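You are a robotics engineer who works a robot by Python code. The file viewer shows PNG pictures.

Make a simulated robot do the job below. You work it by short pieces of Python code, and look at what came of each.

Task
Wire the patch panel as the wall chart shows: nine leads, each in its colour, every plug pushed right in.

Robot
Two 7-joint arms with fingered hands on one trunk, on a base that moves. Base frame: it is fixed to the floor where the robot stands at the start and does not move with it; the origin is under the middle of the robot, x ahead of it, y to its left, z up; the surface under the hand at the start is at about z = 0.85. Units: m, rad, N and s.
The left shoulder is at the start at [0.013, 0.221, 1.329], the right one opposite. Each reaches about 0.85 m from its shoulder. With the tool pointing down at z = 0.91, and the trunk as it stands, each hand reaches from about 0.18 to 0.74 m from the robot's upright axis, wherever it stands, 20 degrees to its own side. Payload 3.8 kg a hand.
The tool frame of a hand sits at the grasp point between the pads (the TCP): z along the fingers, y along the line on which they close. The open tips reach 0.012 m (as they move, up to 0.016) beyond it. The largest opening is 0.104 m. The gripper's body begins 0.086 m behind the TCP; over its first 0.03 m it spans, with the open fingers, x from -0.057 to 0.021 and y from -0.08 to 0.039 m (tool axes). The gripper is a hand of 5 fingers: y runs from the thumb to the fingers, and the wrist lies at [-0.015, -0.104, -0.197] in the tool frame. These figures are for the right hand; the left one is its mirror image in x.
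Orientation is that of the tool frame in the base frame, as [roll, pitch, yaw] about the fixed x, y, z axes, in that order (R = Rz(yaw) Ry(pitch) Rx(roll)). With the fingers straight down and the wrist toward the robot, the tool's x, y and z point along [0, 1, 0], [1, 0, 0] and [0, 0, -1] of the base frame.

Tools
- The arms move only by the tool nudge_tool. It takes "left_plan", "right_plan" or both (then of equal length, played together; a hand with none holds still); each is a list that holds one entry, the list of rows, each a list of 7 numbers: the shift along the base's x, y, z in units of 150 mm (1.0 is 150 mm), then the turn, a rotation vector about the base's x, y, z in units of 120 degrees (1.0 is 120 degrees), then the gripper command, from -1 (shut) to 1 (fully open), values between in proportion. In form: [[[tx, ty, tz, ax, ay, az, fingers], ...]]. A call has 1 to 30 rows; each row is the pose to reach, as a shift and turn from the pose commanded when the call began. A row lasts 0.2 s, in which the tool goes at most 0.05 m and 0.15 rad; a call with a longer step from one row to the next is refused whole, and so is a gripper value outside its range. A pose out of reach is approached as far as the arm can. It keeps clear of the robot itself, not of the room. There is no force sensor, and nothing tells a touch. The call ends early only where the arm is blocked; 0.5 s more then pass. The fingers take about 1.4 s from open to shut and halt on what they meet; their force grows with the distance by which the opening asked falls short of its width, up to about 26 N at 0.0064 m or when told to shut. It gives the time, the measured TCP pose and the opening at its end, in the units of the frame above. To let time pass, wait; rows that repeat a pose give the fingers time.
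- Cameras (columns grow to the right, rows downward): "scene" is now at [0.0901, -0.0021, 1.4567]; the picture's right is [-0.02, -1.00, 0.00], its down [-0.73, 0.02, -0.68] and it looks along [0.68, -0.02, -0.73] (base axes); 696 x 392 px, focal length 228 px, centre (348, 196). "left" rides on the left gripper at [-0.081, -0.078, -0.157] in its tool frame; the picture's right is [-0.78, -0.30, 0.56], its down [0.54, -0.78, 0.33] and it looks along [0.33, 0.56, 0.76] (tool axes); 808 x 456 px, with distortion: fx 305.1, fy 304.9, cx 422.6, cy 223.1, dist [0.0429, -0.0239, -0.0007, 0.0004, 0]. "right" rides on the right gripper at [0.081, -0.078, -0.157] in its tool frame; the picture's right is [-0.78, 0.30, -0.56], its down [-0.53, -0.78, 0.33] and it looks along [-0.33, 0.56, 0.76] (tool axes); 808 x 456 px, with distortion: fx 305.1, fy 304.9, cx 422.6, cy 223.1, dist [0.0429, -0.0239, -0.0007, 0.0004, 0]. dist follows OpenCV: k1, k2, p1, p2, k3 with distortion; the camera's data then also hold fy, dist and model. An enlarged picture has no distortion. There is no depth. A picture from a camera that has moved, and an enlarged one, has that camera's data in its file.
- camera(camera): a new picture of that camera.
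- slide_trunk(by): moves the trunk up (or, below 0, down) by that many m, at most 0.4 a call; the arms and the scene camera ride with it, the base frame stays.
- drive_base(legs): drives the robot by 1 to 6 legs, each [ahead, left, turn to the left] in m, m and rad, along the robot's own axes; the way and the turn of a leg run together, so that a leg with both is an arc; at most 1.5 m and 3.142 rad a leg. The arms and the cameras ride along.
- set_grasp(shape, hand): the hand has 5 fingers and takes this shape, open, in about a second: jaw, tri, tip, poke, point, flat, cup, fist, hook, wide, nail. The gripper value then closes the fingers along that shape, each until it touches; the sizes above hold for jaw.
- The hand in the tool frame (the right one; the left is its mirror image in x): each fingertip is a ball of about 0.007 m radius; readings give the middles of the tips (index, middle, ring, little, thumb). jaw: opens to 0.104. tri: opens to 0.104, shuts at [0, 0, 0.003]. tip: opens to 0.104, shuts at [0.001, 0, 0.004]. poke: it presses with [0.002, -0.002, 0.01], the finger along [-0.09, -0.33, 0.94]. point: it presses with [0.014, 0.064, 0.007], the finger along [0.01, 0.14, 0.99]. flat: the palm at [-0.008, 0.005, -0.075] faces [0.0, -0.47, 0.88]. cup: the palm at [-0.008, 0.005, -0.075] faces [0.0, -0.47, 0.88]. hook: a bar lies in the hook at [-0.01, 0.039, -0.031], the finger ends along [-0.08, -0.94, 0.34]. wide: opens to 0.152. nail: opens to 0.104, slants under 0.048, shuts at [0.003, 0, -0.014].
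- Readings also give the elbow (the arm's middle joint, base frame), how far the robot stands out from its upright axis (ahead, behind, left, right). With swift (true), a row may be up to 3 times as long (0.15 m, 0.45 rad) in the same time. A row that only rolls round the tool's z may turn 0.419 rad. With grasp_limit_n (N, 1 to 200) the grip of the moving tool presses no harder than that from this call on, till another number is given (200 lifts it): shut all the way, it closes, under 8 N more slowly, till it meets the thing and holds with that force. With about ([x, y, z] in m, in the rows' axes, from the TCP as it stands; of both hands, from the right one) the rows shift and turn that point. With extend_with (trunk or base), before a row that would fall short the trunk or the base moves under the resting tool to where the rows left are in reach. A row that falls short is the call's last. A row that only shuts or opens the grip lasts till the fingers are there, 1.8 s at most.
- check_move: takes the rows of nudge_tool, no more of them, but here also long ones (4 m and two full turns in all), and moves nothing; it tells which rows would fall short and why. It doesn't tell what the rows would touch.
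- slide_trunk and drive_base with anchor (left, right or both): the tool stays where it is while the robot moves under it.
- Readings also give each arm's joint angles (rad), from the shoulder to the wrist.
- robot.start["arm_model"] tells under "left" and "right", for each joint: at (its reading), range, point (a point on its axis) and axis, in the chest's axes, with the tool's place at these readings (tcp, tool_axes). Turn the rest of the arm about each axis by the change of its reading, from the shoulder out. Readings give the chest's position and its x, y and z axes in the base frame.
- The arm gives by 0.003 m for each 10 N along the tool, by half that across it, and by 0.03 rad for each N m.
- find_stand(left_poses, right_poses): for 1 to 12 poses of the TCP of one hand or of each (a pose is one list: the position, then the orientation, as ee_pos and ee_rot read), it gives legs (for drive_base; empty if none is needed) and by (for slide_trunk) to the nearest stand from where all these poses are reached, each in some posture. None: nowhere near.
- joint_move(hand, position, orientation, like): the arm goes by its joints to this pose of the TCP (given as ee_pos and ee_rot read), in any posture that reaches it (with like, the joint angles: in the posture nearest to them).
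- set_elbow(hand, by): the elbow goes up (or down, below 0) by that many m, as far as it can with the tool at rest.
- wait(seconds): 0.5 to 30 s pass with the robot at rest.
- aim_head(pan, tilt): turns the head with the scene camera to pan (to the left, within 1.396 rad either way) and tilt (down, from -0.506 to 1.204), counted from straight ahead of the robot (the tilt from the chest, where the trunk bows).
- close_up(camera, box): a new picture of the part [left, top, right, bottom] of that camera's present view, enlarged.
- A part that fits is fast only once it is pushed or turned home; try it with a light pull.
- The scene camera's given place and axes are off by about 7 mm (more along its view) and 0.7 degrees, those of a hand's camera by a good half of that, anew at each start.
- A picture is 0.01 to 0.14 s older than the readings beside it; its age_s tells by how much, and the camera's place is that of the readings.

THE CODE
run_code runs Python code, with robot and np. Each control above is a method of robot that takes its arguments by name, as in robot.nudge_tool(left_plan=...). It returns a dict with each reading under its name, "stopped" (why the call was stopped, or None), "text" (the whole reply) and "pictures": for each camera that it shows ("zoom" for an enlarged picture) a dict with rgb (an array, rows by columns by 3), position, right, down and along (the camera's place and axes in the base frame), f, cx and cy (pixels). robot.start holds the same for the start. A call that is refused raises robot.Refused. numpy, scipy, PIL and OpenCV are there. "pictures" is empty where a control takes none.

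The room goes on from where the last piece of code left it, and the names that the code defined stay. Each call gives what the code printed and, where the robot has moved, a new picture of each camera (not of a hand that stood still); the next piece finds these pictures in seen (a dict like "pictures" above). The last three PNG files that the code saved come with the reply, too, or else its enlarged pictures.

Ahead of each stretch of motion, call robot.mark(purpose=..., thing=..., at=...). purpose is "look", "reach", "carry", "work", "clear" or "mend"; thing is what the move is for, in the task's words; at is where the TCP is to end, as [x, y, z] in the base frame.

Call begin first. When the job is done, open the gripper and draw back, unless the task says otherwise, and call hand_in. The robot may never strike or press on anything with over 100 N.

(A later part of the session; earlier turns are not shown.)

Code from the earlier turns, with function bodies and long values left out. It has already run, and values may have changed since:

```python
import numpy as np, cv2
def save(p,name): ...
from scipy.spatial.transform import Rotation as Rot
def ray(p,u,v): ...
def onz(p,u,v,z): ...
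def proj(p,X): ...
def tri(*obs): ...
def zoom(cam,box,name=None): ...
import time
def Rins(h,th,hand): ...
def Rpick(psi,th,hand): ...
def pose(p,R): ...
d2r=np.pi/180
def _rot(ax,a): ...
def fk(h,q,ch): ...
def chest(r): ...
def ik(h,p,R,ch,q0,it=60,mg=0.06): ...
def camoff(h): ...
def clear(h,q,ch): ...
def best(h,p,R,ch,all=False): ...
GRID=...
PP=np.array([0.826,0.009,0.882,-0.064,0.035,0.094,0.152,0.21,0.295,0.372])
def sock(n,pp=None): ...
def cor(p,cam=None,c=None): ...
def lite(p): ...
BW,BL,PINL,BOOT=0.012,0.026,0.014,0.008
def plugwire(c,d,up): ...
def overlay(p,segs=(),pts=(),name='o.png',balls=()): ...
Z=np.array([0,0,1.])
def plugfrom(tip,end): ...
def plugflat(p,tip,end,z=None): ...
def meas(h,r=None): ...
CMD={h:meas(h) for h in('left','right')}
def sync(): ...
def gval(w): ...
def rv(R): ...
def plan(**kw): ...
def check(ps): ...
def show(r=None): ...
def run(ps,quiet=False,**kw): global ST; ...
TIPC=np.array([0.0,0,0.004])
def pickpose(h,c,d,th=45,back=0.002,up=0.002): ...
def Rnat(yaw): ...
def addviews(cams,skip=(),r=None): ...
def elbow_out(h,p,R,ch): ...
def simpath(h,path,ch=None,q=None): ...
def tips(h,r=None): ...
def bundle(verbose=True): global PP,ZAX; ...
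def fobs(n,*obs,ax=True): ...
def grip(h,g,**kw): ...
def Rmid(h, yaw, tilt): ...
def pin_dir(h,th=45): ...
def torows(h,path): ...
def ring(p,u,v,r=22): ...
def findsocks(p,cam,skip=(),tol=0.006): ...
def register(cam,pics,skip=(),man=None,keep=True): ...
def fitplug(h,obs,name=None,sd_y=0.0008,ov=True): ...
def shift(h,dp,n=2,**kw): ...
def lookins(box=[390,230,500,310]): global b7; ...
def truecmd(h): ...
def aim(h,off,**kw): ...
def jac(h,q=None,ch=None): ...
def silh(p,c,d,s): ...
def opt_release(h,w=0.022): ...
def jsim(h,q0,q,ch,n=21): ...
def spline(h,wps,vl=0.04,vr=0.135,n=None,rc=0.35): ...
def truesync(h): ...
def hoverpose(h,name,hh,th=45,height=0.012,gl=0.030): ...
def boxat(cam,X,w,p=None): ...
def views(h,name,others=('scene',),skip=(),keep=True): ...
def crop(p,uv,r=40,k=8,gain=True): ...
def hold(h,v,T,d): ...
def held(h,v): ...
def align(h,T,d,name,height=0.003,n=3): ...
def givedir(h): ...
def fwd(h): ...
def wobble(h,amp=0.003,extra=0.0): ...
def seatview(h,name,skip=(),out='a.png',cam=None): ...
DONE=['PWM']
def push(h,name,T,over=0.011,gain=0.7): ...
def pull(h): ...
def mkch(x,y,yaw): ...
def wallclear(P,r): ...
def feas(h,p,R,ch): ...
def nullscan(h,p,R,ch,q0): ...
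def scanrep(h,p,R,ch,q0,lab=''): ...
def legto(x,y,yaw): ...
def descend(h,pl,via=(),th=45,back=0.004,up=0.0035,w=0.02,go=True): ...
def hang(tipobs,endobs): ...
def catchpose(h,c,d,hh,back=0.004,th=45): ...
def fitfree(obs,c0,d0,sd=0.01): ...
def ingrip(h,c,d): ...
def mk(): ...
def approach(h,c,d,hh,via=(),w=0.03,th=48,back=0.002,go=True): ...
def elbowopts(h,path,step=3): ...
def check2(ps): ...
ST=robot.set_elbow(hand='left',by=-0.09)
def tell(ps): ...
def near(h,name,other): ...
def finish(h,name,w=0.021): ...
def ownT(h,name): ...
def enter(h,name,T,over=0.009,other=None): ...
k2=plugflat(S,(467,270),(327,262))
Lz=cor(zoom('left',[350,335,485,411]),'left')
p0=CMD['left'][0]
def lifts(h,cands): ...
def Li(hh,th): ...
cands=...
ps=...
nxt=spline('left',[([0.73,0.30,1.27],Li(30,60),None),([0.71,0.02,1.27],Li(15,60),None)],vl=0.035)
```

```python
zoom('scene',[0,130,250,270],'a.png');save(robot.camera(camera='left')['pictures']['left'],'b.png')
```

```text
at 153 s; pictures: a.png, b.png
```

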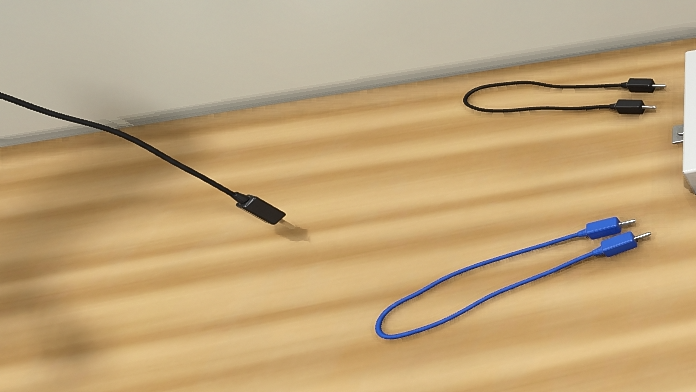

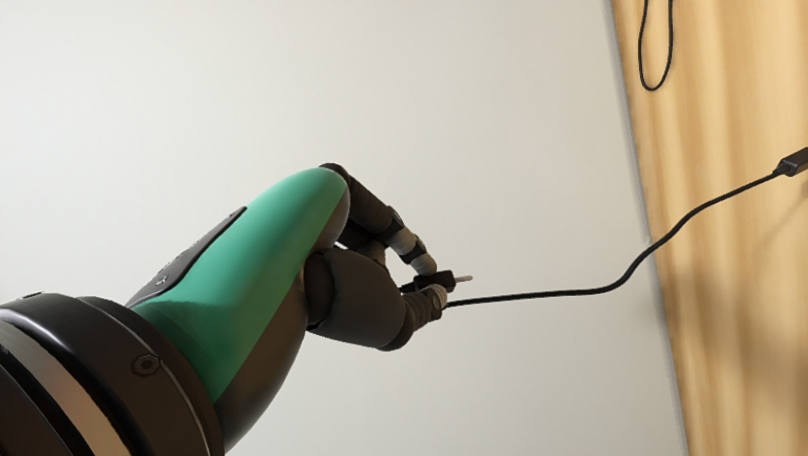

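```python
ST=robot.set_elbow(hand='left',by=-0.066);sync();truesync('left');print(ST['left_joint angles'])
ps={'left':spline('left',[([0.72,0.32,1.27],Li(30,60),None),([0.685,0.05,1.28],Li(15,60),None)],vl=0.03)}
if tell(ps): run(ps)
```

```text
[0.38, 0.764, 0.757, 2.161, 0.764, -1.62, -1.166]
every row is in reach
left 15 rows | sim err 0.000 clear 0.079 at 9 [0.4968 0.4041 1.117 ] end q [ 1.35  0.62 -0.51  2.22  0.73 -1.8  -0.48] elbow [0.5453 0.3171 1.1407]
left pos [0.6822 0.0475 1.2782] err mm [-2.8 -2.5 -1.8] rot err [0.005 0.003 0.003] gap 0.0086 q [1.326, 0.588, -0.503, 2.211, 0.696, -1.82, -0.503] elbow [0.5415, 0.3074, 1.1375]
right pos [ 0.62   -0.1413  0.9786] err mm [-0.9 -0.3  0.3] rot err [-0.    -0.001  0.   ] gap 0.0298 q [0.487, 0.531, -0.536, 2.196, 0.744, -1.152, -1.014] elbow [0.2159, -0.3523, 0.9649]
t 159.4 stopped None chest [0.164, 0.037, 1.1991]
at 160 s; pictures: scene, left
```

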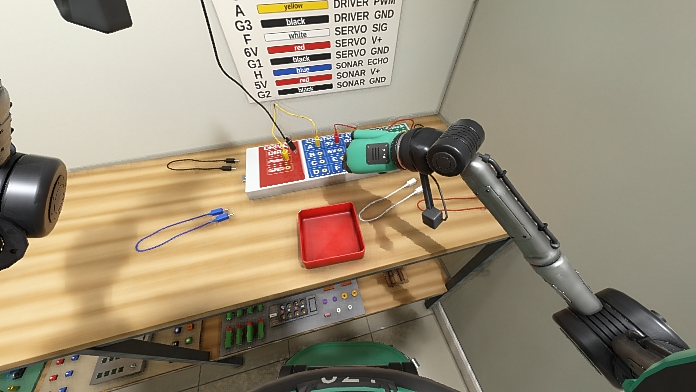

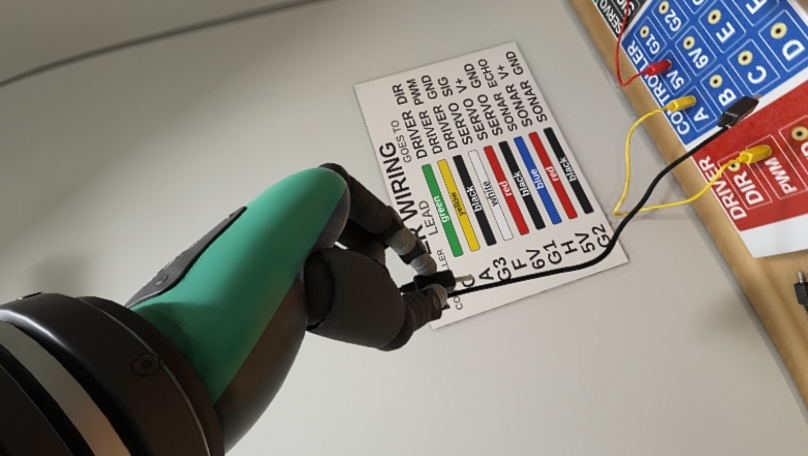

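```python
time.sleep(1.5)
def hangviews(X,cams=('right','scene','left')):
    out=[]
    for k,cam in enumerate(cams):
        full=robot.camera(camera=cam)['pictures'][cam]
        v=register(cam,[zoom(cam,boxat(cam,X,135 if cam!='scene' else 116,full)),zoom(cam,boxat(cam,sock('E'),200 if cam=='scene' else 330,full))],skip=DONE,keep=False)[0]
        save(v,'abc'[k]+'.png');out.append(v)
    return out
X=tri((cor(seen['scene'],'scene'),291,144),(cor(seen['left'],'left'),738,112));print(X)
Rz,S,Lz=hangviews(X[0])
```

```text
(array([ 0.7078, -0.0052,  0.9953]), [0.0004, 0.0004])
right [[], ['B', 'C', 'D', 'V6', 'E', 'F', 'G1', 'G2', 'G3', 'H']] dx [ 0.7  0.3 -0.5 -0.9  0.5  0.1] rms mm 0.024
scene [['DGND', 'B', 'C', 'D', 'V6'], ['DGND', 'B', 'D', 'V6']] dx [-0.1  0.1 -1.   0.3  0.1 -0.1] rms mm 0.028
left [['B'], ['DGND', 'B', 'C', 'D', 'V6', 'E', 'G1', 'G2']] dx [-0.2 -0.4 -0.4  0.   0.9 -0.4] rms mm 0.019
at 163 s; pictures: a.png, b.png, c.png
```

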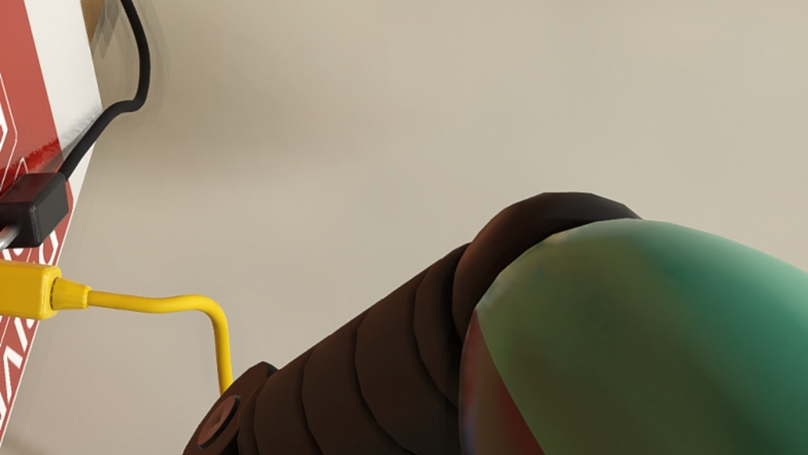

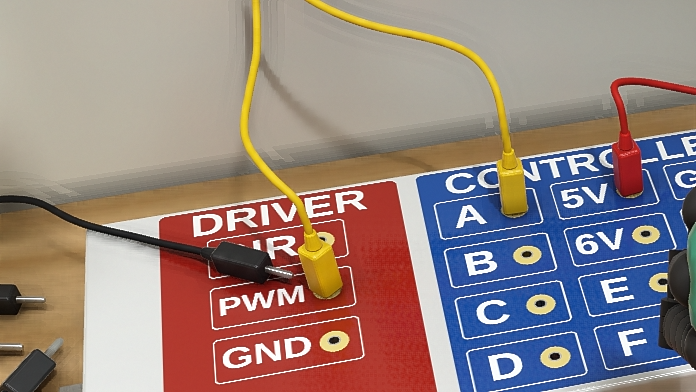

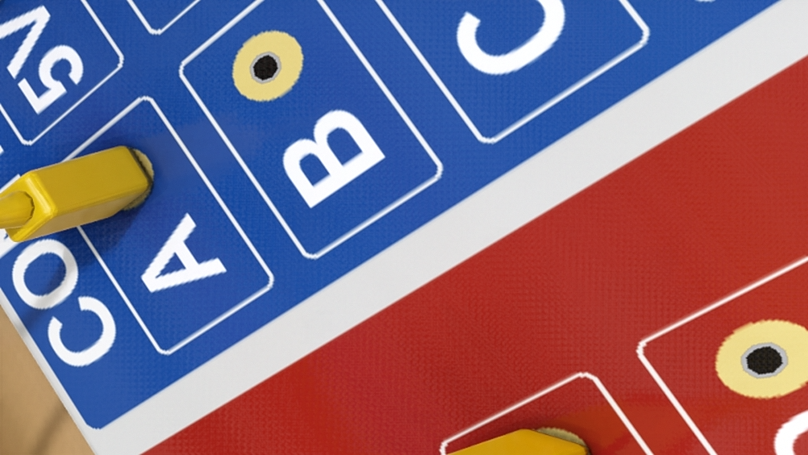

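```python
print(ST['left_fingertips'],ST['left_finger_gap'])
save(robot.camera(camera='left')['pictures']['left'],'b.png');S=register('scene',[zoom('scene',[160,110,330,230],'a.png')],skip=DONE,keep=False)[0]
print(robot.check_move(left_plan=[[[0,0,0,0,0,0,-1]]])['text'])
save(crop(seen['left'],(430,280),r=50,k=8),'c.png')
```

```text
[[-0.0015, 0.0091, 0.0036], [0.0076, -0.0011, -0.0592], [0.0247, -0.0037, -0.0658], [0.0372, -0.006, -0.0691], [0.0001, -0.0116, 0.0021]] 0.0086
scene [['DGND', 'B', 'D']] dx [ 0.   0.1 -0.8  0.4  0.   0.1] rms mm 0.028
every row is in reach
left fingertips at the last pose, as now bent (base frame): [[0.688, 0.047, 1.275], [0.643, 0.043, 1.313], [0.644, 0.046, 1.332], [0.644, 0.046, 1.344], [0.687, 0.055, 1.281]]
at 163 s; pictures: scene, left, b.png, a.png, c.png
```

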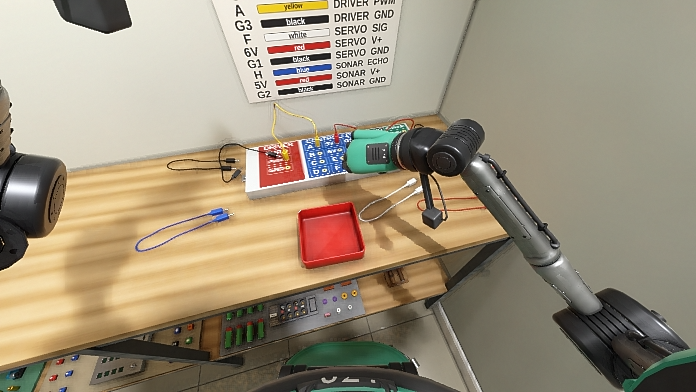

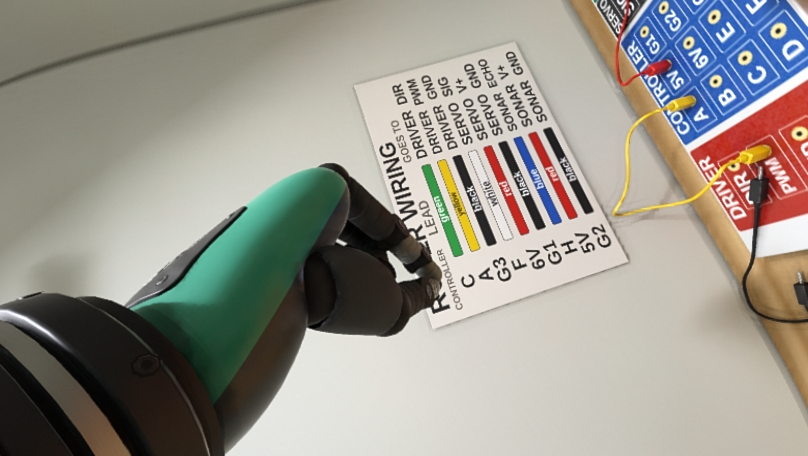

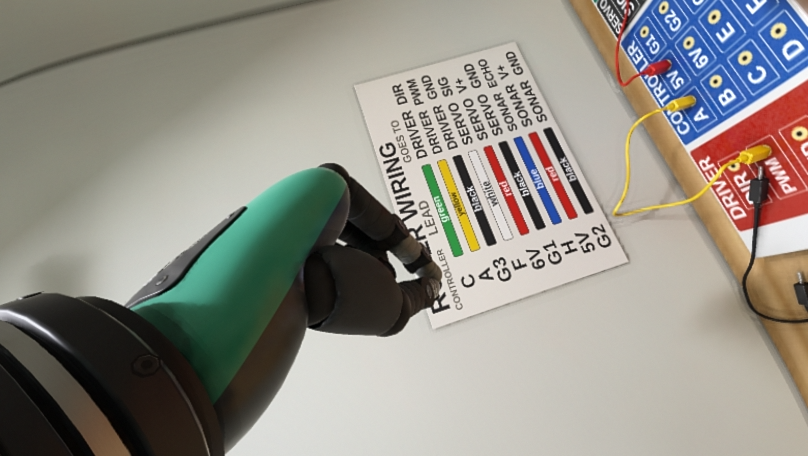

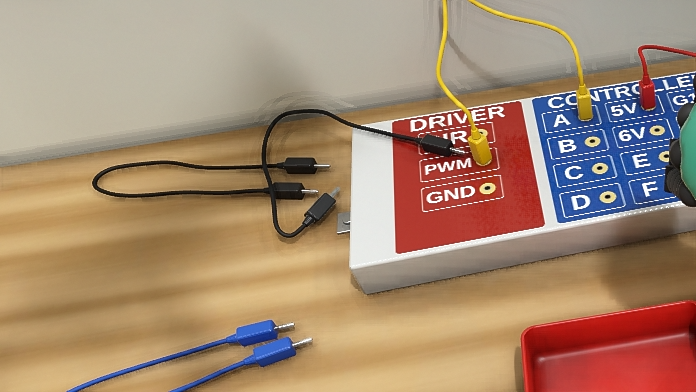

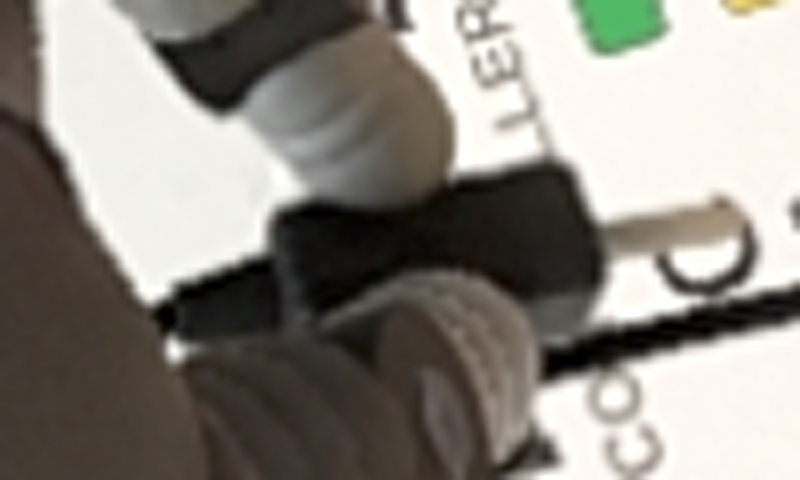

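```python
Lz=register('left',[zoom('left',[673,150,808,226],'a.png'),zoom('left',[600,0,808,200])],skip=DONE,keep=False)[0]
S=register('scene',[zoom('scene',[205,125,321,190],'b.png')],skip=DONE,keep=False)[0]
```

```text
left [[], ['DGND', 'B', 'C', 'D', 'V6', 'E', 'G1', 'G2']] dx [-0.2 -0.3 -0.4  0.1  0.9 -0.5] rms mm 0.013
scene [['DGND']] dx [-0.1 -0.1 -0.   0.2 -0.3  0. ] rms mm 0.001
at 163 s; pictures: a.png, b.png
```

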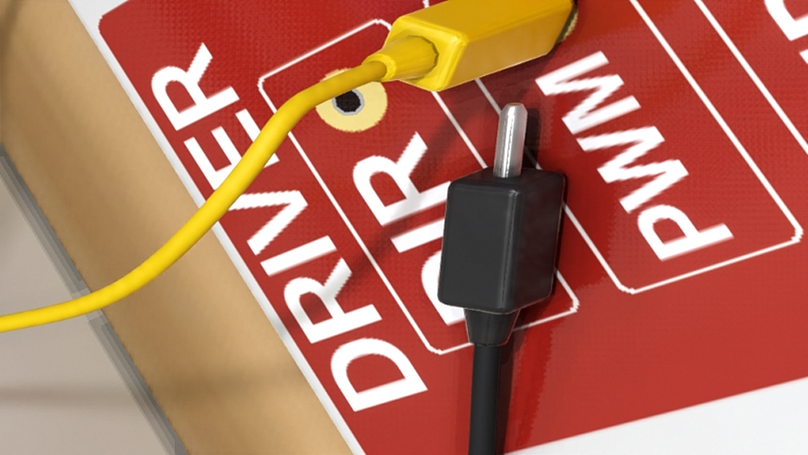

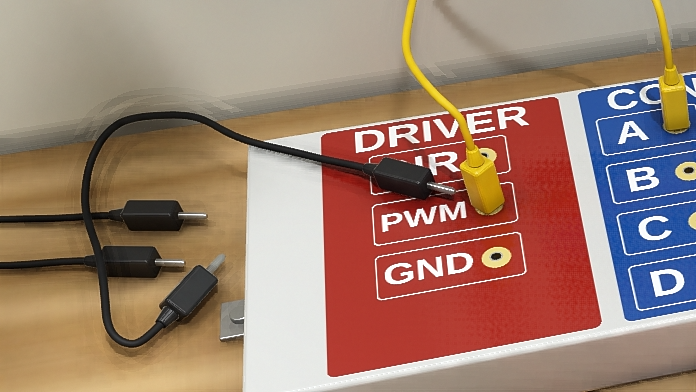

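```python
c,d=hang([(Lz,514,103),(S,454,192)],[(Lz,487,343),(S,364,168)])
pA=plugflat(Lz,(514,103),(487,343),PP[2]+0.006)
def descend(h,pl,via=(),th=45,back=0.003,up=-0.0005,w=0.02,go=True,top=0.028):
    truesync(h);pp,R=pickpose(h,*pl,th=th,back=back,up=up)
    a_=spline(h,list(via)+[(pp+top*Z,R,gval(w))]);g=gval(w)
    a_=[(p,R_,g) for p,R_,_ in a_]+[(pp+dz*Z,R,g) for dz in np.arange(top-0.013,0.008,-0.012)]+[(pp+dz*Z,R,g) for dz in(0.006,0.0)]
    ps={h:a_}
    if tell(ps) and go:
        run(ps);v=cor(zoom(h,[360,230,495,330] if h=='left' else [350,230,485,330]),h)
        overlay(v,plugwire(*pl,Z),balls=[(t,.007) for t in tips(h)],name='a.png');print(tips(h));return v
robot.mark(purpose='mend',thing='black lead, plug on the panel',at=list(map(float,pA[0])))
v=descend('left',pA,via=[([0.74,0.12,1.08],Rmid('left',-35,20),None)],go=False)
```

```text
(array([0.7958, 0.0291, 0.8928]), [0.0003, 0.0003]) (array([0.8259, 0.067 , 0.8926]), [0.0003, 0.0003]) len 0.0484 centre [0.8127 0.0504 0.8927] dir [-0.6223 -0.7828  0.0044]
centre [0.8135 0.0501 0.8918] heading -128.3 len 0.0484
every row is in reach
left 20 rows | sim err 0.000 clear 0.041 at 17 [0.5003 0.2608 1.0198] end q [ 0.87  0.31  0.01  0.87  1.15 -1.44 -0.32] elbow [0.4997 0.2594 1.0188]
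at 163 s; pictures: scene
```

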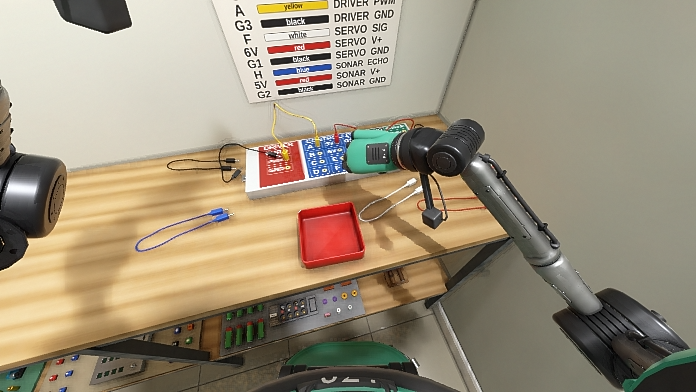

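```python
print([onz(S,*uv,0.8505) for uv in[(0,154),(330,106),(640,62)]])
pA=(c,np.array([d[0],d[1],0])/np.hypot(d[0],d[1]))
v=descend('left',pA,via=[([0.74,0.12,1.08],Rmid('left',-35,20),None)],up=-0.001)
```

```text
[array([0.9488, 0.2528, 0.8505]), array([0.9352, 0.0864, 0.8505]), array([ 0.9206, -0.0801,  0.8505])]
every row is in reach
left 20 rows | sim err 0.000 clear 0.042 at 17 [0.5001 0.2612 1.0195] end q [ 0.87  0.31  0.01  0.87  1.16 -1.44 -0.32] elbow [0.4994 0.2598 1.0184]
left pos [0.8157 0.0552 0.8979] err mm [-0.6  0.2  3.4] rot err [ 0.001  0.001 -0.006] gap 0.0202 q [0.876, 0.302, 0.031, 0.88, 1.134, -1.459, -0.318] elbow [0.4976, 0.2612, 1.0154]
right pos [ 0.6196 -0.1414  0.9788] err mm [-1.3 -0.4  0.5] rot err [-0.    -0.001  0.   ] gap 0.0298 q [0.492, 0.531, -0.534, 2.199, 0.745, -1.157, -1.012] elbow [0.2161, -0.3515, 0.9629]
t 167.1 stopped None chest [0.1626, 0.0373, 1.1971]
(array([0.827 , 0.0422, 0.8951]), array([0.7999, 0.0641, 0.8969]))
at 167 s; pictures: scene, left, a.png
```

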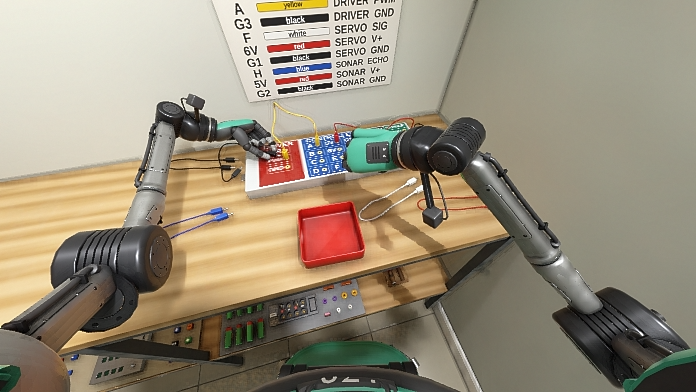

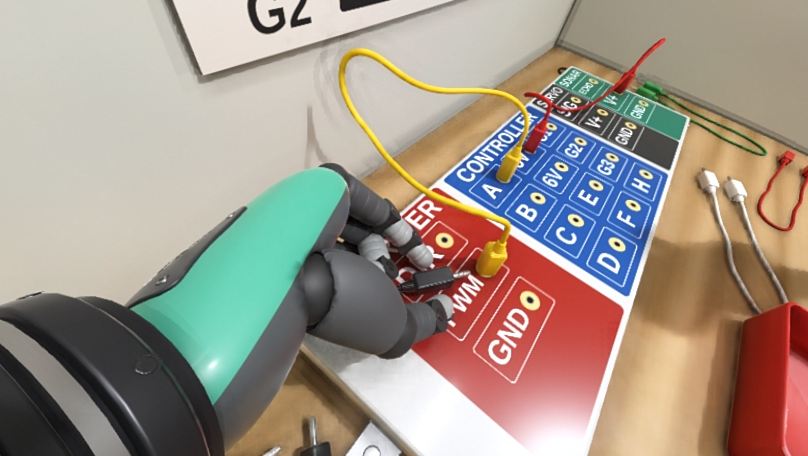

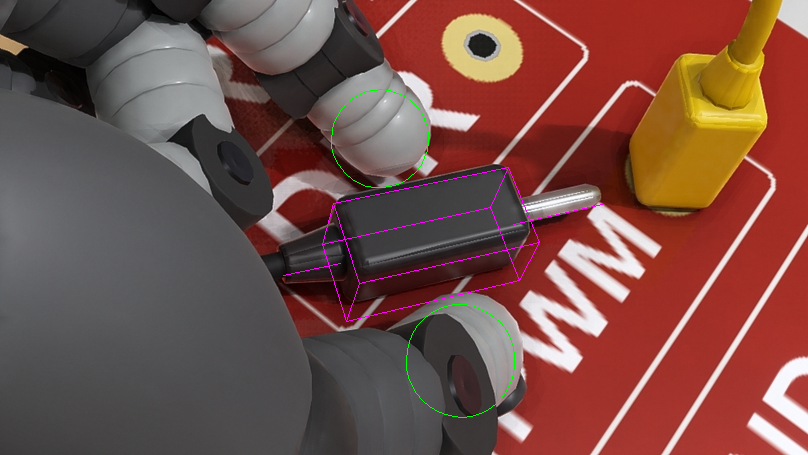

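```python
grip('left',-1,grasp_limit_n=14);print(ST['left_fingertips'],tips('left'))
v=register('left',[zoom('left',[360,230,495,330],'a.png'),zoom('left',[480,100,700,340])],skip=DONE,keep=False)[0]
```

```text
left pos [0.8156 0.0554 0.898 ] err mm [-0.7  0.4  3.5] rot err [ 0.    -0.001 -0.005] gap 0.0044 q [0.874, 0.302, 0.033, 0.885, 1.136, -1.457, -0.318] elbow [0.499, 0.2584, 1.0176]
right pos [ 0.6197 -0.1414  0.9786] err mm [-1.2 -0.4  0.3] rot err [-0.    -0.001  0.   ] gap 0.0298 q [0.492, 0.531, -0.534, 2.199, 0.745, -1.157, -1.012] elbow [0.2161, -0.3515, 0.9629]
t 167.8 stopped None chest [0.1627, 0.0373, 1.1971]
[[-0.0005, 0.0124, 0.0048], [0.0075, -0.0047, -0.0484], [0.0246, -0.0066, -0.056], [0.0355, -0.0088, -0.0617], [-0.0018, -0.013, 0.0042]] (array([0.8229, 0.0447, 0.895 ]), array([0.8028, 0.0602, 0.8963]))
left [['DIR'], ['DIR', 'DGND', 'B', 'C', 'D', 'V6', 'E', 'F', 'G1', 'G2', 'G3', 'H', 'NGND']] dx [-0.2  2.4  0.7  0.1 -0.5 -0.6] rms mm 0.027
at 168 s; pictures: scene, left, a.png
```

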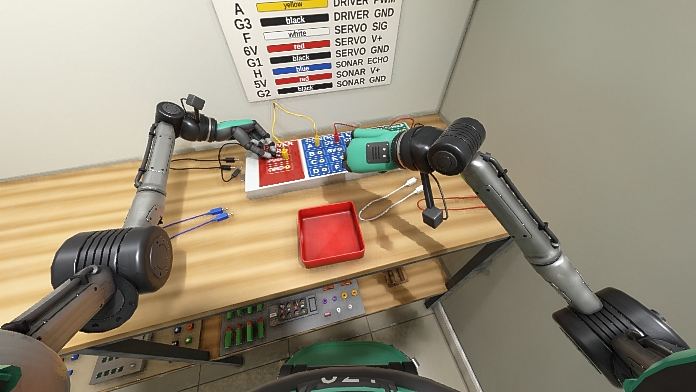

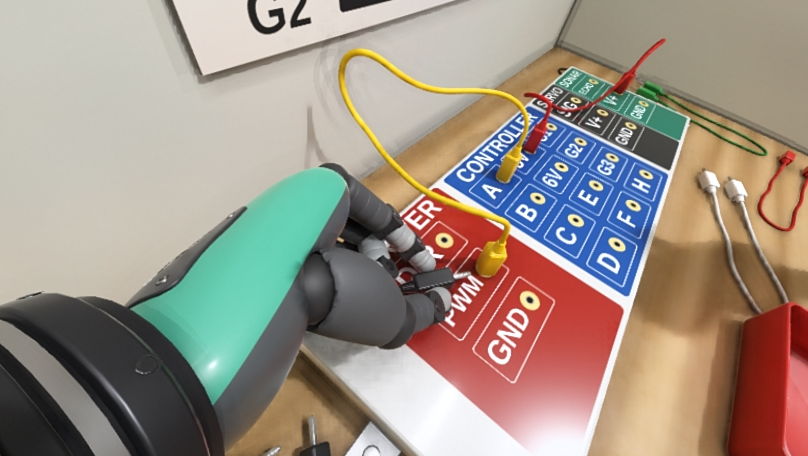

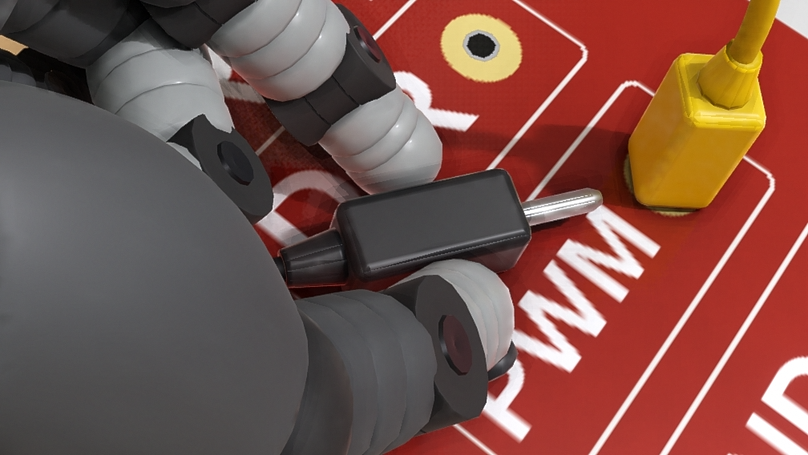

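```python
robot.mark(purpose='carry',thing='black lead to CONTROLLER G1 and SERVO GND',at=[0.69,0.15,1.25])
p0=CMD['left'][0]
ps={'left':spline('left',[(p0+[-0.005,0.015,0.05],None,None),([0.78,0.14,1.08],Rmid('left',-45,30),None),([0.75,0.17,1.22],Li(30,52),None),([0.69,0.15,1.25],Li(25,52),None)],vl=0.03)}
if tell(ps): run(ps)
zoom('left',[360,230,495,330],'a.png');print(ST['left_fingertips'][0],ST['left_fingertips'][4])
```

```text
every row is in reach
left 20 rows | sim err 0.000 clear 0.043 at 0 [0.4984 0.2609 1.0169] end q [ 1.14  0.78 -0.25  2.27  0.82 -1.88 -0.47] elbow [0.514  0.3702 1.1124]
left pos [0.688  0.1491 1.2544] err mm [-2.  -0.9  4.4] rot err [0.003 0.002 0.008] gap 0.007 q [1.229, 0.894, -0.347, 2.269, 0.915, -1.817, -0.384] elbow [0.5107, 0.3937, 1.1371]
right pos [ 0.6201 -0.1416  0.9785] err mm [-0.8 -0.6  0.2] rot err [-0.    -0.001  0.   ] gap 0.0298 q [0.496, 0.531, -0.534, 2.203, 0.745, -1.161, -1.011] elbow [0.2162, -0.3514, 0.9621]
t 172.3 stopped None chest [0.1634, 0.0369, 1.1954]
[-0.0005, 0.0117, 0.005] [-0.0025, -0.0109, 0.0031]
at 173 s; pictures: scene, left, a.png
```

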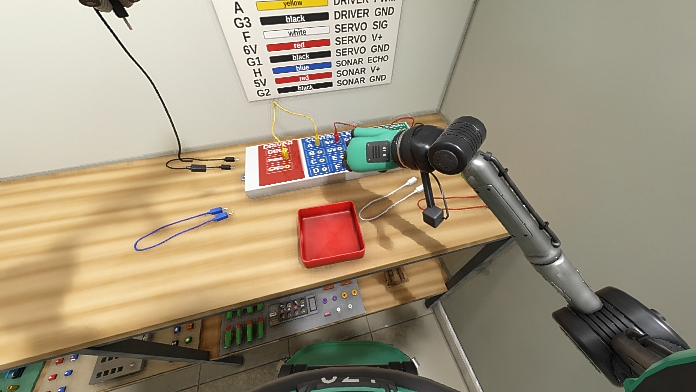

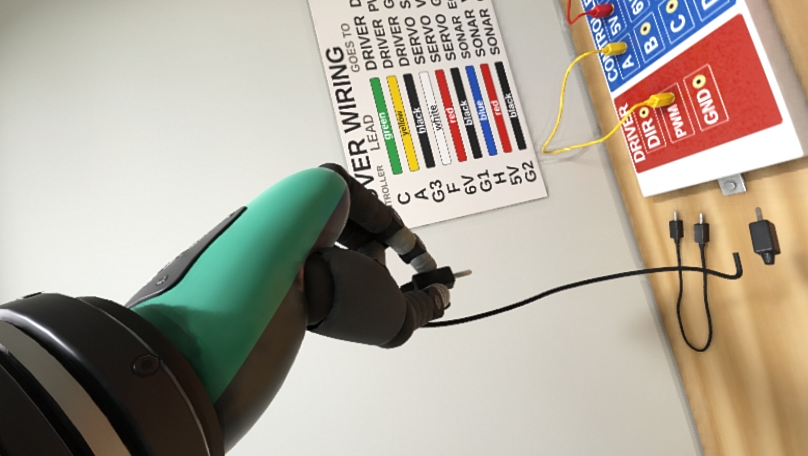

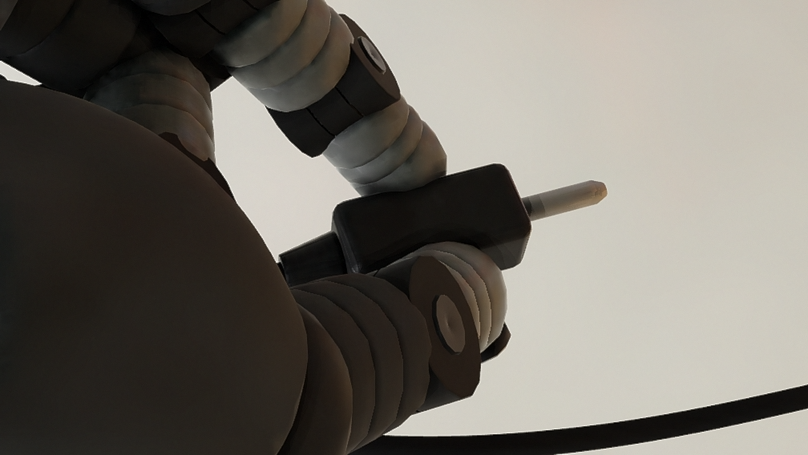

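```python
Rz,S,Lz=hangviews(np.array([0.72,0.19,0.93]))
```

```text
right [[], ['B', 'C', 'D', 'V6', 'E', 'F', 'G1', 'G2', 'G3', 'H']] dx [ 0.7  0.3 -0.5 -0.8  0.5  0. ] rms mm 0.02
scene [[], ['DGND', 'B', 'C', 'D', 'V6']] dx [-0.   0.  -0.7  0.2 -0.1  0. ] rms mm 0.031
left [[], ['DIR', 'DGND', 'B', 'C']] dx [-0.3  0.3 -0.7  0.2 -0.1  0.1] rms mm 0.013
at 176 s; pictures: a.png, b.png, c.png
```

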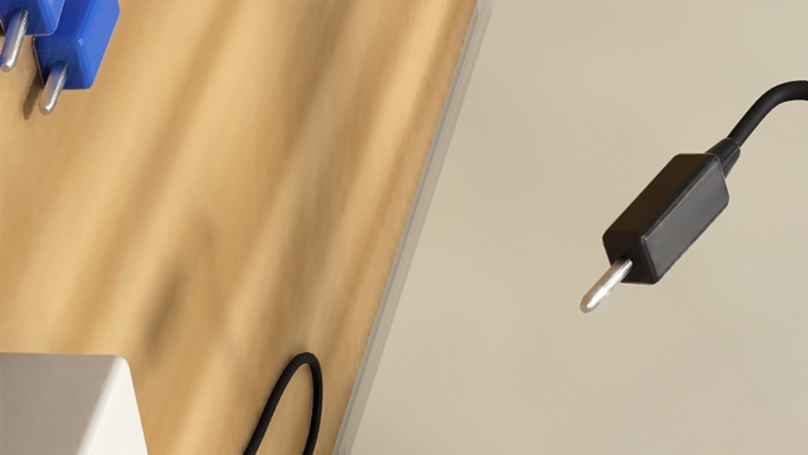

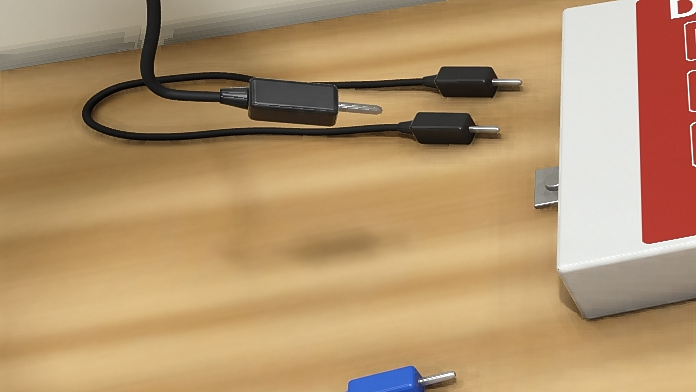

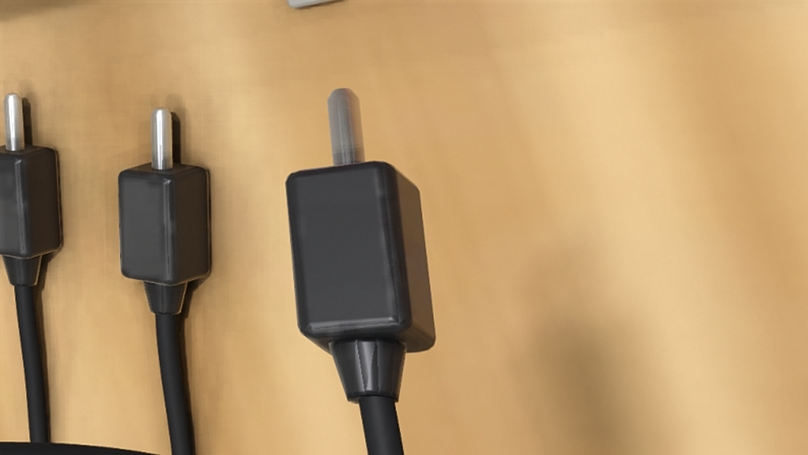

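```python
cB,dB=hang([(Rz,583,311),(S,382,110),(Lz,342,89)],[(Rz,731,146),(S,221,96),(Lz,378,399)])
def Rgrip(h,d,yhint,th=45):
    y=yhint-(yhint@d)*d;y/=np.linalg.norm(y);a_=pin_dir(h,th);yt=np.array([0,1.,0])
    return np.c_[d,y,np.cross(d,y)]@np.c_[a_,yt,np.cross(a_,yt)].T
pl=CMD['left'][0];ch=chest(ST)
for yaw,shiftv in((0,[-0.05,-0.22,0.02]),(40,[-0.02,-0.12,0.02]),(65,[-0.02,-0.12,0.02]),(65,[-0.02,-0.05,0.02]),(90,[0,0,0.02]),(90,[-0.02,-0.08,0.02])):
    Ry=Rot.from_euler('z',yaw*d2r).as_matrix();pn=pl+shiftv
    o=simpath('left',spline('left',[(pn,Ry@CMD['left'][1],None)]));c_=pn+Ry@(cB-pl);d_=Ry@dB
    print(yaw,'left err %.3f'%max(x[1] for x in o),o[-1][0].round(2),'plug',c_,d_)
    for phi in(-90,-45,0,45,90):
        y0=np.cross(d_,Z);R=Rgrip('right',d_,Rot.from_rotvec(phi*d2r*d_).apply(y0))
        o=simpath('right',spline('right',[(c_,R,None)]));print('   ',phi,len(o),'err %.3f clear %.3f'%(max(x[1] for x in o),min(x[2] for x in o)),o[-1][0].round(2),'wrist',c_+R@[-0.015,-0.104,-0.197])
```

```text
(array([0.7142, 0.1593, 0.9742]), [0.0008, 0.0003, 0.0005]) (array([0.7093, 0.2007, 0.9974]), [0.0006, 0.0002, 0.0006]) len 0.0477 centre [0.7115 0.1826 0.9872] dir [ 0.101  -0.869  -0.4845]
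0 left err 0.000 [ 1.69  0.31 -0.94  1.95  0.68 -1.95 -0.03] plug [ 0.6615 -0.0374  1.0072] [ 0.101  -0.869  -0.4845]
    -90 22 err 0.220 clear -0.064 [ 0.56 -0.34 -0.75  1.19 -2.02 -1.95  0.67] wrist [0.7683 0.1578 0.9889]
    -45 22 err 0.187 clear 0.073 [ 2.1  -0.34 -2.51  1.08  2.59 -1.95 -2.94] wrist [0.8107 0.1035 1.0951]
    0 17 err 0.051 clear 0.075 [ 1.94 -0.34 -2.16  0.7   2.34 -1.95 -2.58] wrist [0.7568 0.0429 1.1924]
    45 13 err 0.000 clear 0.078 [ 1.45 -0.07 -1.19  1.23  1.17 -1.95 -1.83] wrist [0.6382 0.0117 1.2238]
    90 10 err 0.000 clear 0.080 [ 1.16  0.05 -1.2   1.75  0.44 -1.8  -1.3 ] wrist [0.5243 0.028  1.1708]
40 left err 0.000 [ 2.36  0.44 -1.7   1.77  1.18 -1.95  0.59] plug [0.6655 0.0688 1.0072] [ 0.6359 -0.6007 -0.4845]
    -90 18 err 0.152 clear -0.093 [ 0.66 -0.34 -1.23  1.19 -1.52 -1.95  0.89] wrist [0.6219 0.287  0.9889]
    -45 23 err 0.239 clear -0.102 [ 0.5  -0.34 -0.95  1.42 -1.33 -1.95  1.55] wrist [0.6893 0.2726 1.0951]
    0 22 err 0.083 clear 0.076 [ 1.87 -0.34 -1.79  0.99  1.74 -1.95 -2.92] wrist [0.6869 0.1916 1.1924]
    45 17 err 0.000 clear 0.077 [ 1.48 -0.26 -1.25  1.13  1.15 -1.87 -2.43] wrist [0.6161 0.0914 1.2238]
    90 12 err 0.000 clear 0.077 [ 1.17  0.06 -1.21  1.77  0.69 -1.46 -1.83] wrist [0.5184 0.0307 1.1708]
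65 left err 0.000 [ 2.58  0.13 -2.11  1.42  1.57 -1.95  0.8 ] plug [0.6495 0.0632 1.0072] [ 0.8302 -0.2757 -0.4845]
    -90 15 err 0.061 clear -0.119 [ 0.77 -0.34 -1.43  1.23 -1.26 -1.95  1.  ] wrist [0.5178 0.2426 0.9889]
    -45 20 err 0.141 clear -0.111 [ 0.57 -0.34 -1.09  1.44 -1.21 -1.95  1.45] wrist [0.5849 0.258  1.0951]
    0 24 err 0.075 clear 0.073 [ 1.88 -0.34 -1.78  1.27  1.56 -1.95 -2.94] wrist [0.617  0.1836 1.1924]
    45 19 err 0.000 clear 0.073 [ 1.48 -0.12 -1.27  1.34  1.2  -1.84 -2.79] wrist [0.5952 0.0629 1.2238]
    90 15 err 0.000 clear 0.076 [ 1.15  0.22 -1.14  1.84  1.   -1.33 -2.33] wrist [ 0.5323 -0.0335  1.1708]
65 left err 0.000 [ 2.65  0.36 -2.13  1.66  1.5  -1.95  0.81] plug [0.6495 0.1332 1.0072] [ 0.8302 -0.2757 -0.4845]
    -90 15 err 0.113 clear -0.119 [ 0.79 -0.34 -1.52  1.28 -1.21 -1.95  1.  ] wrist [0.5178 0.3126 0.9889]
    -45 20 err 0.187 clear -0.117 [ 0.58 -0.34 -1.19  1.44 -1.12 -1.95  1.52] wrist [0.5849 0.328  1.0951]
    0 24 err 0.105 clear 0.075 [ 1.82 -0.34 -1.68  1.29  1.48 -1.95 -2.94] wrist [0.617  0.2536 1.1924]
    45 19 err 0.000 clear 0.077 [ 1.55 -0.34 -1.34  1.1   1.25 -1.77 -2.77] wrist [0.5952 0.1329 1.2238]
    90 15 err 0.000 clear 0.077 [ 1.2   0.03 -1.22  1.7   0.93 -1.31 -2.24] wrist [0.5323 0.0365 1.1708]
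90 left err 0.002 [ 2.7   0.17 -2.51  1.38  1.77 -1.95  0.88] plug [0.6574 0.1715 1.0072] [ 0.869   0.101  -0.4845]
    -90 13 err 0.165 clear -0.120 [ 0.98 -0.34 -1.78  1.16 -0.92 -1.95  0.96] wrist [0.4622 0.2783 0.9889]
    -45 17 err 0.126 clear -0.113 [ 0.93 -0.34 -1.41  1.41 -0.6  -1.95  1.62] wrist [0.5165 0.3207 1.0951]
    0 22 err 0.087 clear -0.062 [ 1.64 -0.34 -1.53  1.28  1.01 -1.95  2.72] wrist [0.5771 0.2668 1.1924]
    45 22 err 0.135 clear 0.075 [ 1.59 -0.2  -1.36  1.15  1.28 -1.68 -2.94] wrist [0.6083 0.1482 1.2238]
    90 17 err 0.000 clear 0.078 [ 1.24 -0.06 -1.18  1.44  1.26 -1.27 -2.85] wrist [0.592  0.0343 1.1708]
90 left err 0.013 [ 2.68 -0.05 -2.51  1.25  1.94 -1.95  0.9 ] plug [0.6374 0.0915 1.0072] [ 0.869   0.101  -0.4845]
    -90 13 err 0.002 clear -0.119 [ 0.82 -0.34 -1.57  1.3  -1.12 -1.8   1.09] wrist [0.4422 0.1983 0.9889]
    -45 17 err 0.070 clear -0.118 [ 0.7  -0.34 -1.27  1.48 -0.94 -1.95  1.41] wrist [0.4965 0.2407 1.0951]
    0 22 err 0.090 clear -0.072 [ 1.76 -0.34 -1.65  1.25  1.19 -1.95  2.74] wrist [0.5571 0.1868 1.1924]
    45 22 err 0.137 clear 0.069 [ 1.92  0.09 -1.76  1.45  1.74 -1.41 -2.94] wrist [0.5883 0.0682 1.2238]
    90 17 err 0.000 clear 0.070 [ 1.17  0.19 -1.1   1.68  1.3  -1.34 -2.87] wrist [ 0.572  -0.0457  1.1708]
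at 176 s; pictures: none, as the robot has not moved
```

```python
truesync('left');pl=CMD['left'][0]
ps={'left':spline('left',[(pl+[-0.015,-0.15,0.005],Li(22,56),None)],vl=0.017)}
if tell(ps): run(ps)
print(ST['left_fingertips'][0],ST['left_fingertips'][4]);time.sleep(1.0)
Rz,S,Lz=hangviews(cB+[-0.015,-0.15,0.005])
```

```text
every row is in reach
left 10 rows | sim err 0.000 clear 0.092 at 0 [0.5101 0.3898 1.1359] end q [ 1.48  0.5  -0.76  2.13  0.62 -1.88 -0.25] elbow [0.5552 0.2774 1.1632]
left pos [ 0.6746 -0.0006  1.2569] err mm [1.7 0.6 0.5] rot err [-0.001  0.004 -0.001] gap 0.008 q [1.504, 0.524, -0.787, 2.124, 0.653, -1.864, -0.22] elbow [0.556, 0.2839, 1.1713]
right pos [ 0.62   -0.1413  0.9786] err mm [-0.9 -0.3  0.3] rot err [-0.    -0.001  0.   ] gap 0.0298 q [0.492, 0.531, -0.534, 2.199, 0.745, -1.157, -1.012] elbow [0.2146, -0.3515, 0.964]
t 178.2 stopped None chest [0.1626, 0.0365, 1.1972]
[-0.0019, 0.0108, 0.0034] [-0.0021, -0.0119, 0.0032]
right [[], ['B', 'C', 'D', 'V6', 'E', 'F', 'G1', 'G2', 'G3', 'H']] dx [ 0.7  0.3 -0.4 -0.8  0.5  0. ] rms mm 0.022
scene [['DGND', 'B', 'C', 'D'], ['DGND', 'B', 'C', 'D', 'V6']] dx [ 0.   0.2 -0.8  0.4 -0.1  0.3] rms mm 0.037
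left [['DGND'], ['B', 'C', 'D', 'V6', 'E', 'F', 'G1', 'G2', 'G3', 'SIG']] dx [-0.4 -0.5 -0.6  1.7 -0.5  0.8] rms mm 0.087
at 182 s; pictures: scene, left, a.png, b.png, c.png
```

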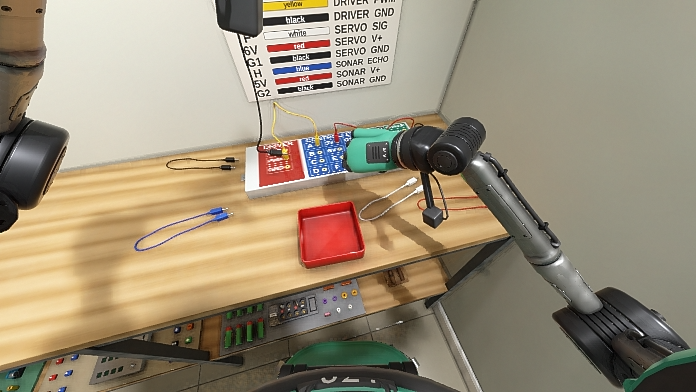

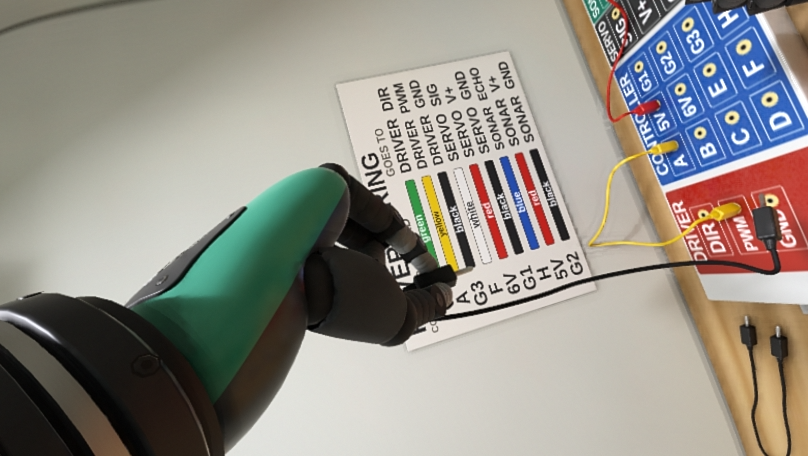

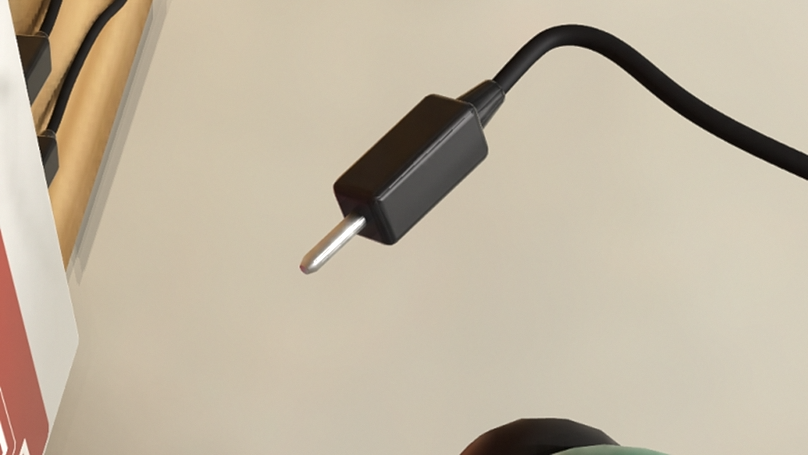

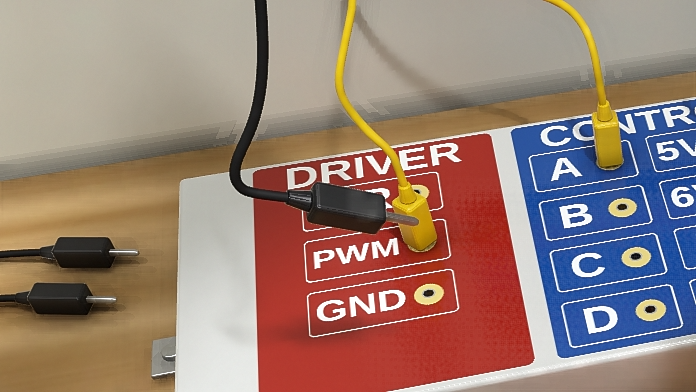

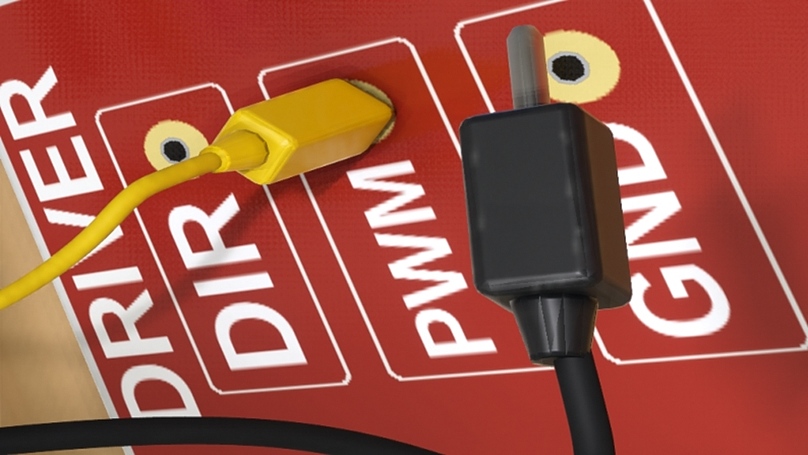

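```python
print(TIPC,BL,BW,PINL,BOOT)
for n in GRID: print(n,sock(n).round(4))
```

```text
[0.    0.    0.004] 0.026 0.012 0.014 0.008
DIR [0.8244 0.0134 0.8858]
PWM [0.7895 0.0155 0.8858]
DGND [0.7545 0.0176 0.8858]
A [ 0.8188 -0.0807  0.8858]
B [ 0.7838 -0.0786  0.8858]
C [ 0.7488 -0.0764  0.8858]
D [ 0.7138 -0.0743  0.8858]
V5 [ 0.8153 -0.1386  0.8858]
V6 [ 0.7803 -0.1365  0.8858]
E [ 0.7453 -0.1343  0.8858]
F [ 0.7103 -0.1322  0.8858]
G1 [ 0.8118 -0.1965  0.8858]
G2 [ 0.7768 -0.1944  0.8858]
G3 [ 0.7418 -0.1922  0.8858]
H [ 0.7068 -0.1901  0.8858]
SIG [ 0.8067 -0.2802  0.8858]
SV [ 0.7717 -0.2781  0.8858]
SGND [ 0.7368 -0.276   0.8858]
ECHO [ 0.8022 -0.3542  0.8858]
NV [ 0.7673 -0.3521  0.8858]
NGND [ 0.7323 -0.35    0.8858]
at 182 s; pictures: none, as the robot has not moved
```

```python
c,d=hang([(Rz,303,271),(S,418,221),(Lz,524,26)],[(Rz,498,88),(S,290,198),(Lz,560,358)])
side=np.cross(d,Z);side/=np.linalg.norm(side);up0=np.cross(side,d)
print(side,up0)
for k,p in zip('abc',(Rz,S,Lz)): overlay(p,plugwire(c,d,up0),name=k+'.png')
show()
```

```text
(array([0.6883, 0.0108, 0.9813]), [0.0047, 0.0015, 0.0043]) (array([0.6854, 0.0501, 1.006 ]), [0.0036, 0.0008, 0.0036]) len 0.0465 centre [0.6866 0.033  0.9953] dir [ 0.0622 -0.8458 -0.5299]
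[-0.9973 -0.0734  0.    ] [ 0.0389 -0.5285  0.848 ]
left pos [ 0.6746 -0.0006  1.2569] err mm [1.7 0.6 0.5] rot err [-0.001  0.004 -0.001] gap 0.008 q [1.504, 0.524, -0.787, 2.124, 0.653, -1.864, -0.22] elbow [0.556, 0.2839, 1.1713]
right pos [ 0.62   -0.1413  0.9786] err mm [-0.9 -0.3  0.3] rot err [-0.    -0.001  0.   ] gap 0.0298 q [0.492, 0.531, -0.534, 2.199, 0.745, -1.157, -1.012] elbow [0.2146, -0.3515, 0.964]
t 178.2 stopped None chest [0.1626, 0.0365, 1.1972]
at 182 s; pictures: a.png, b.png, c.png
```

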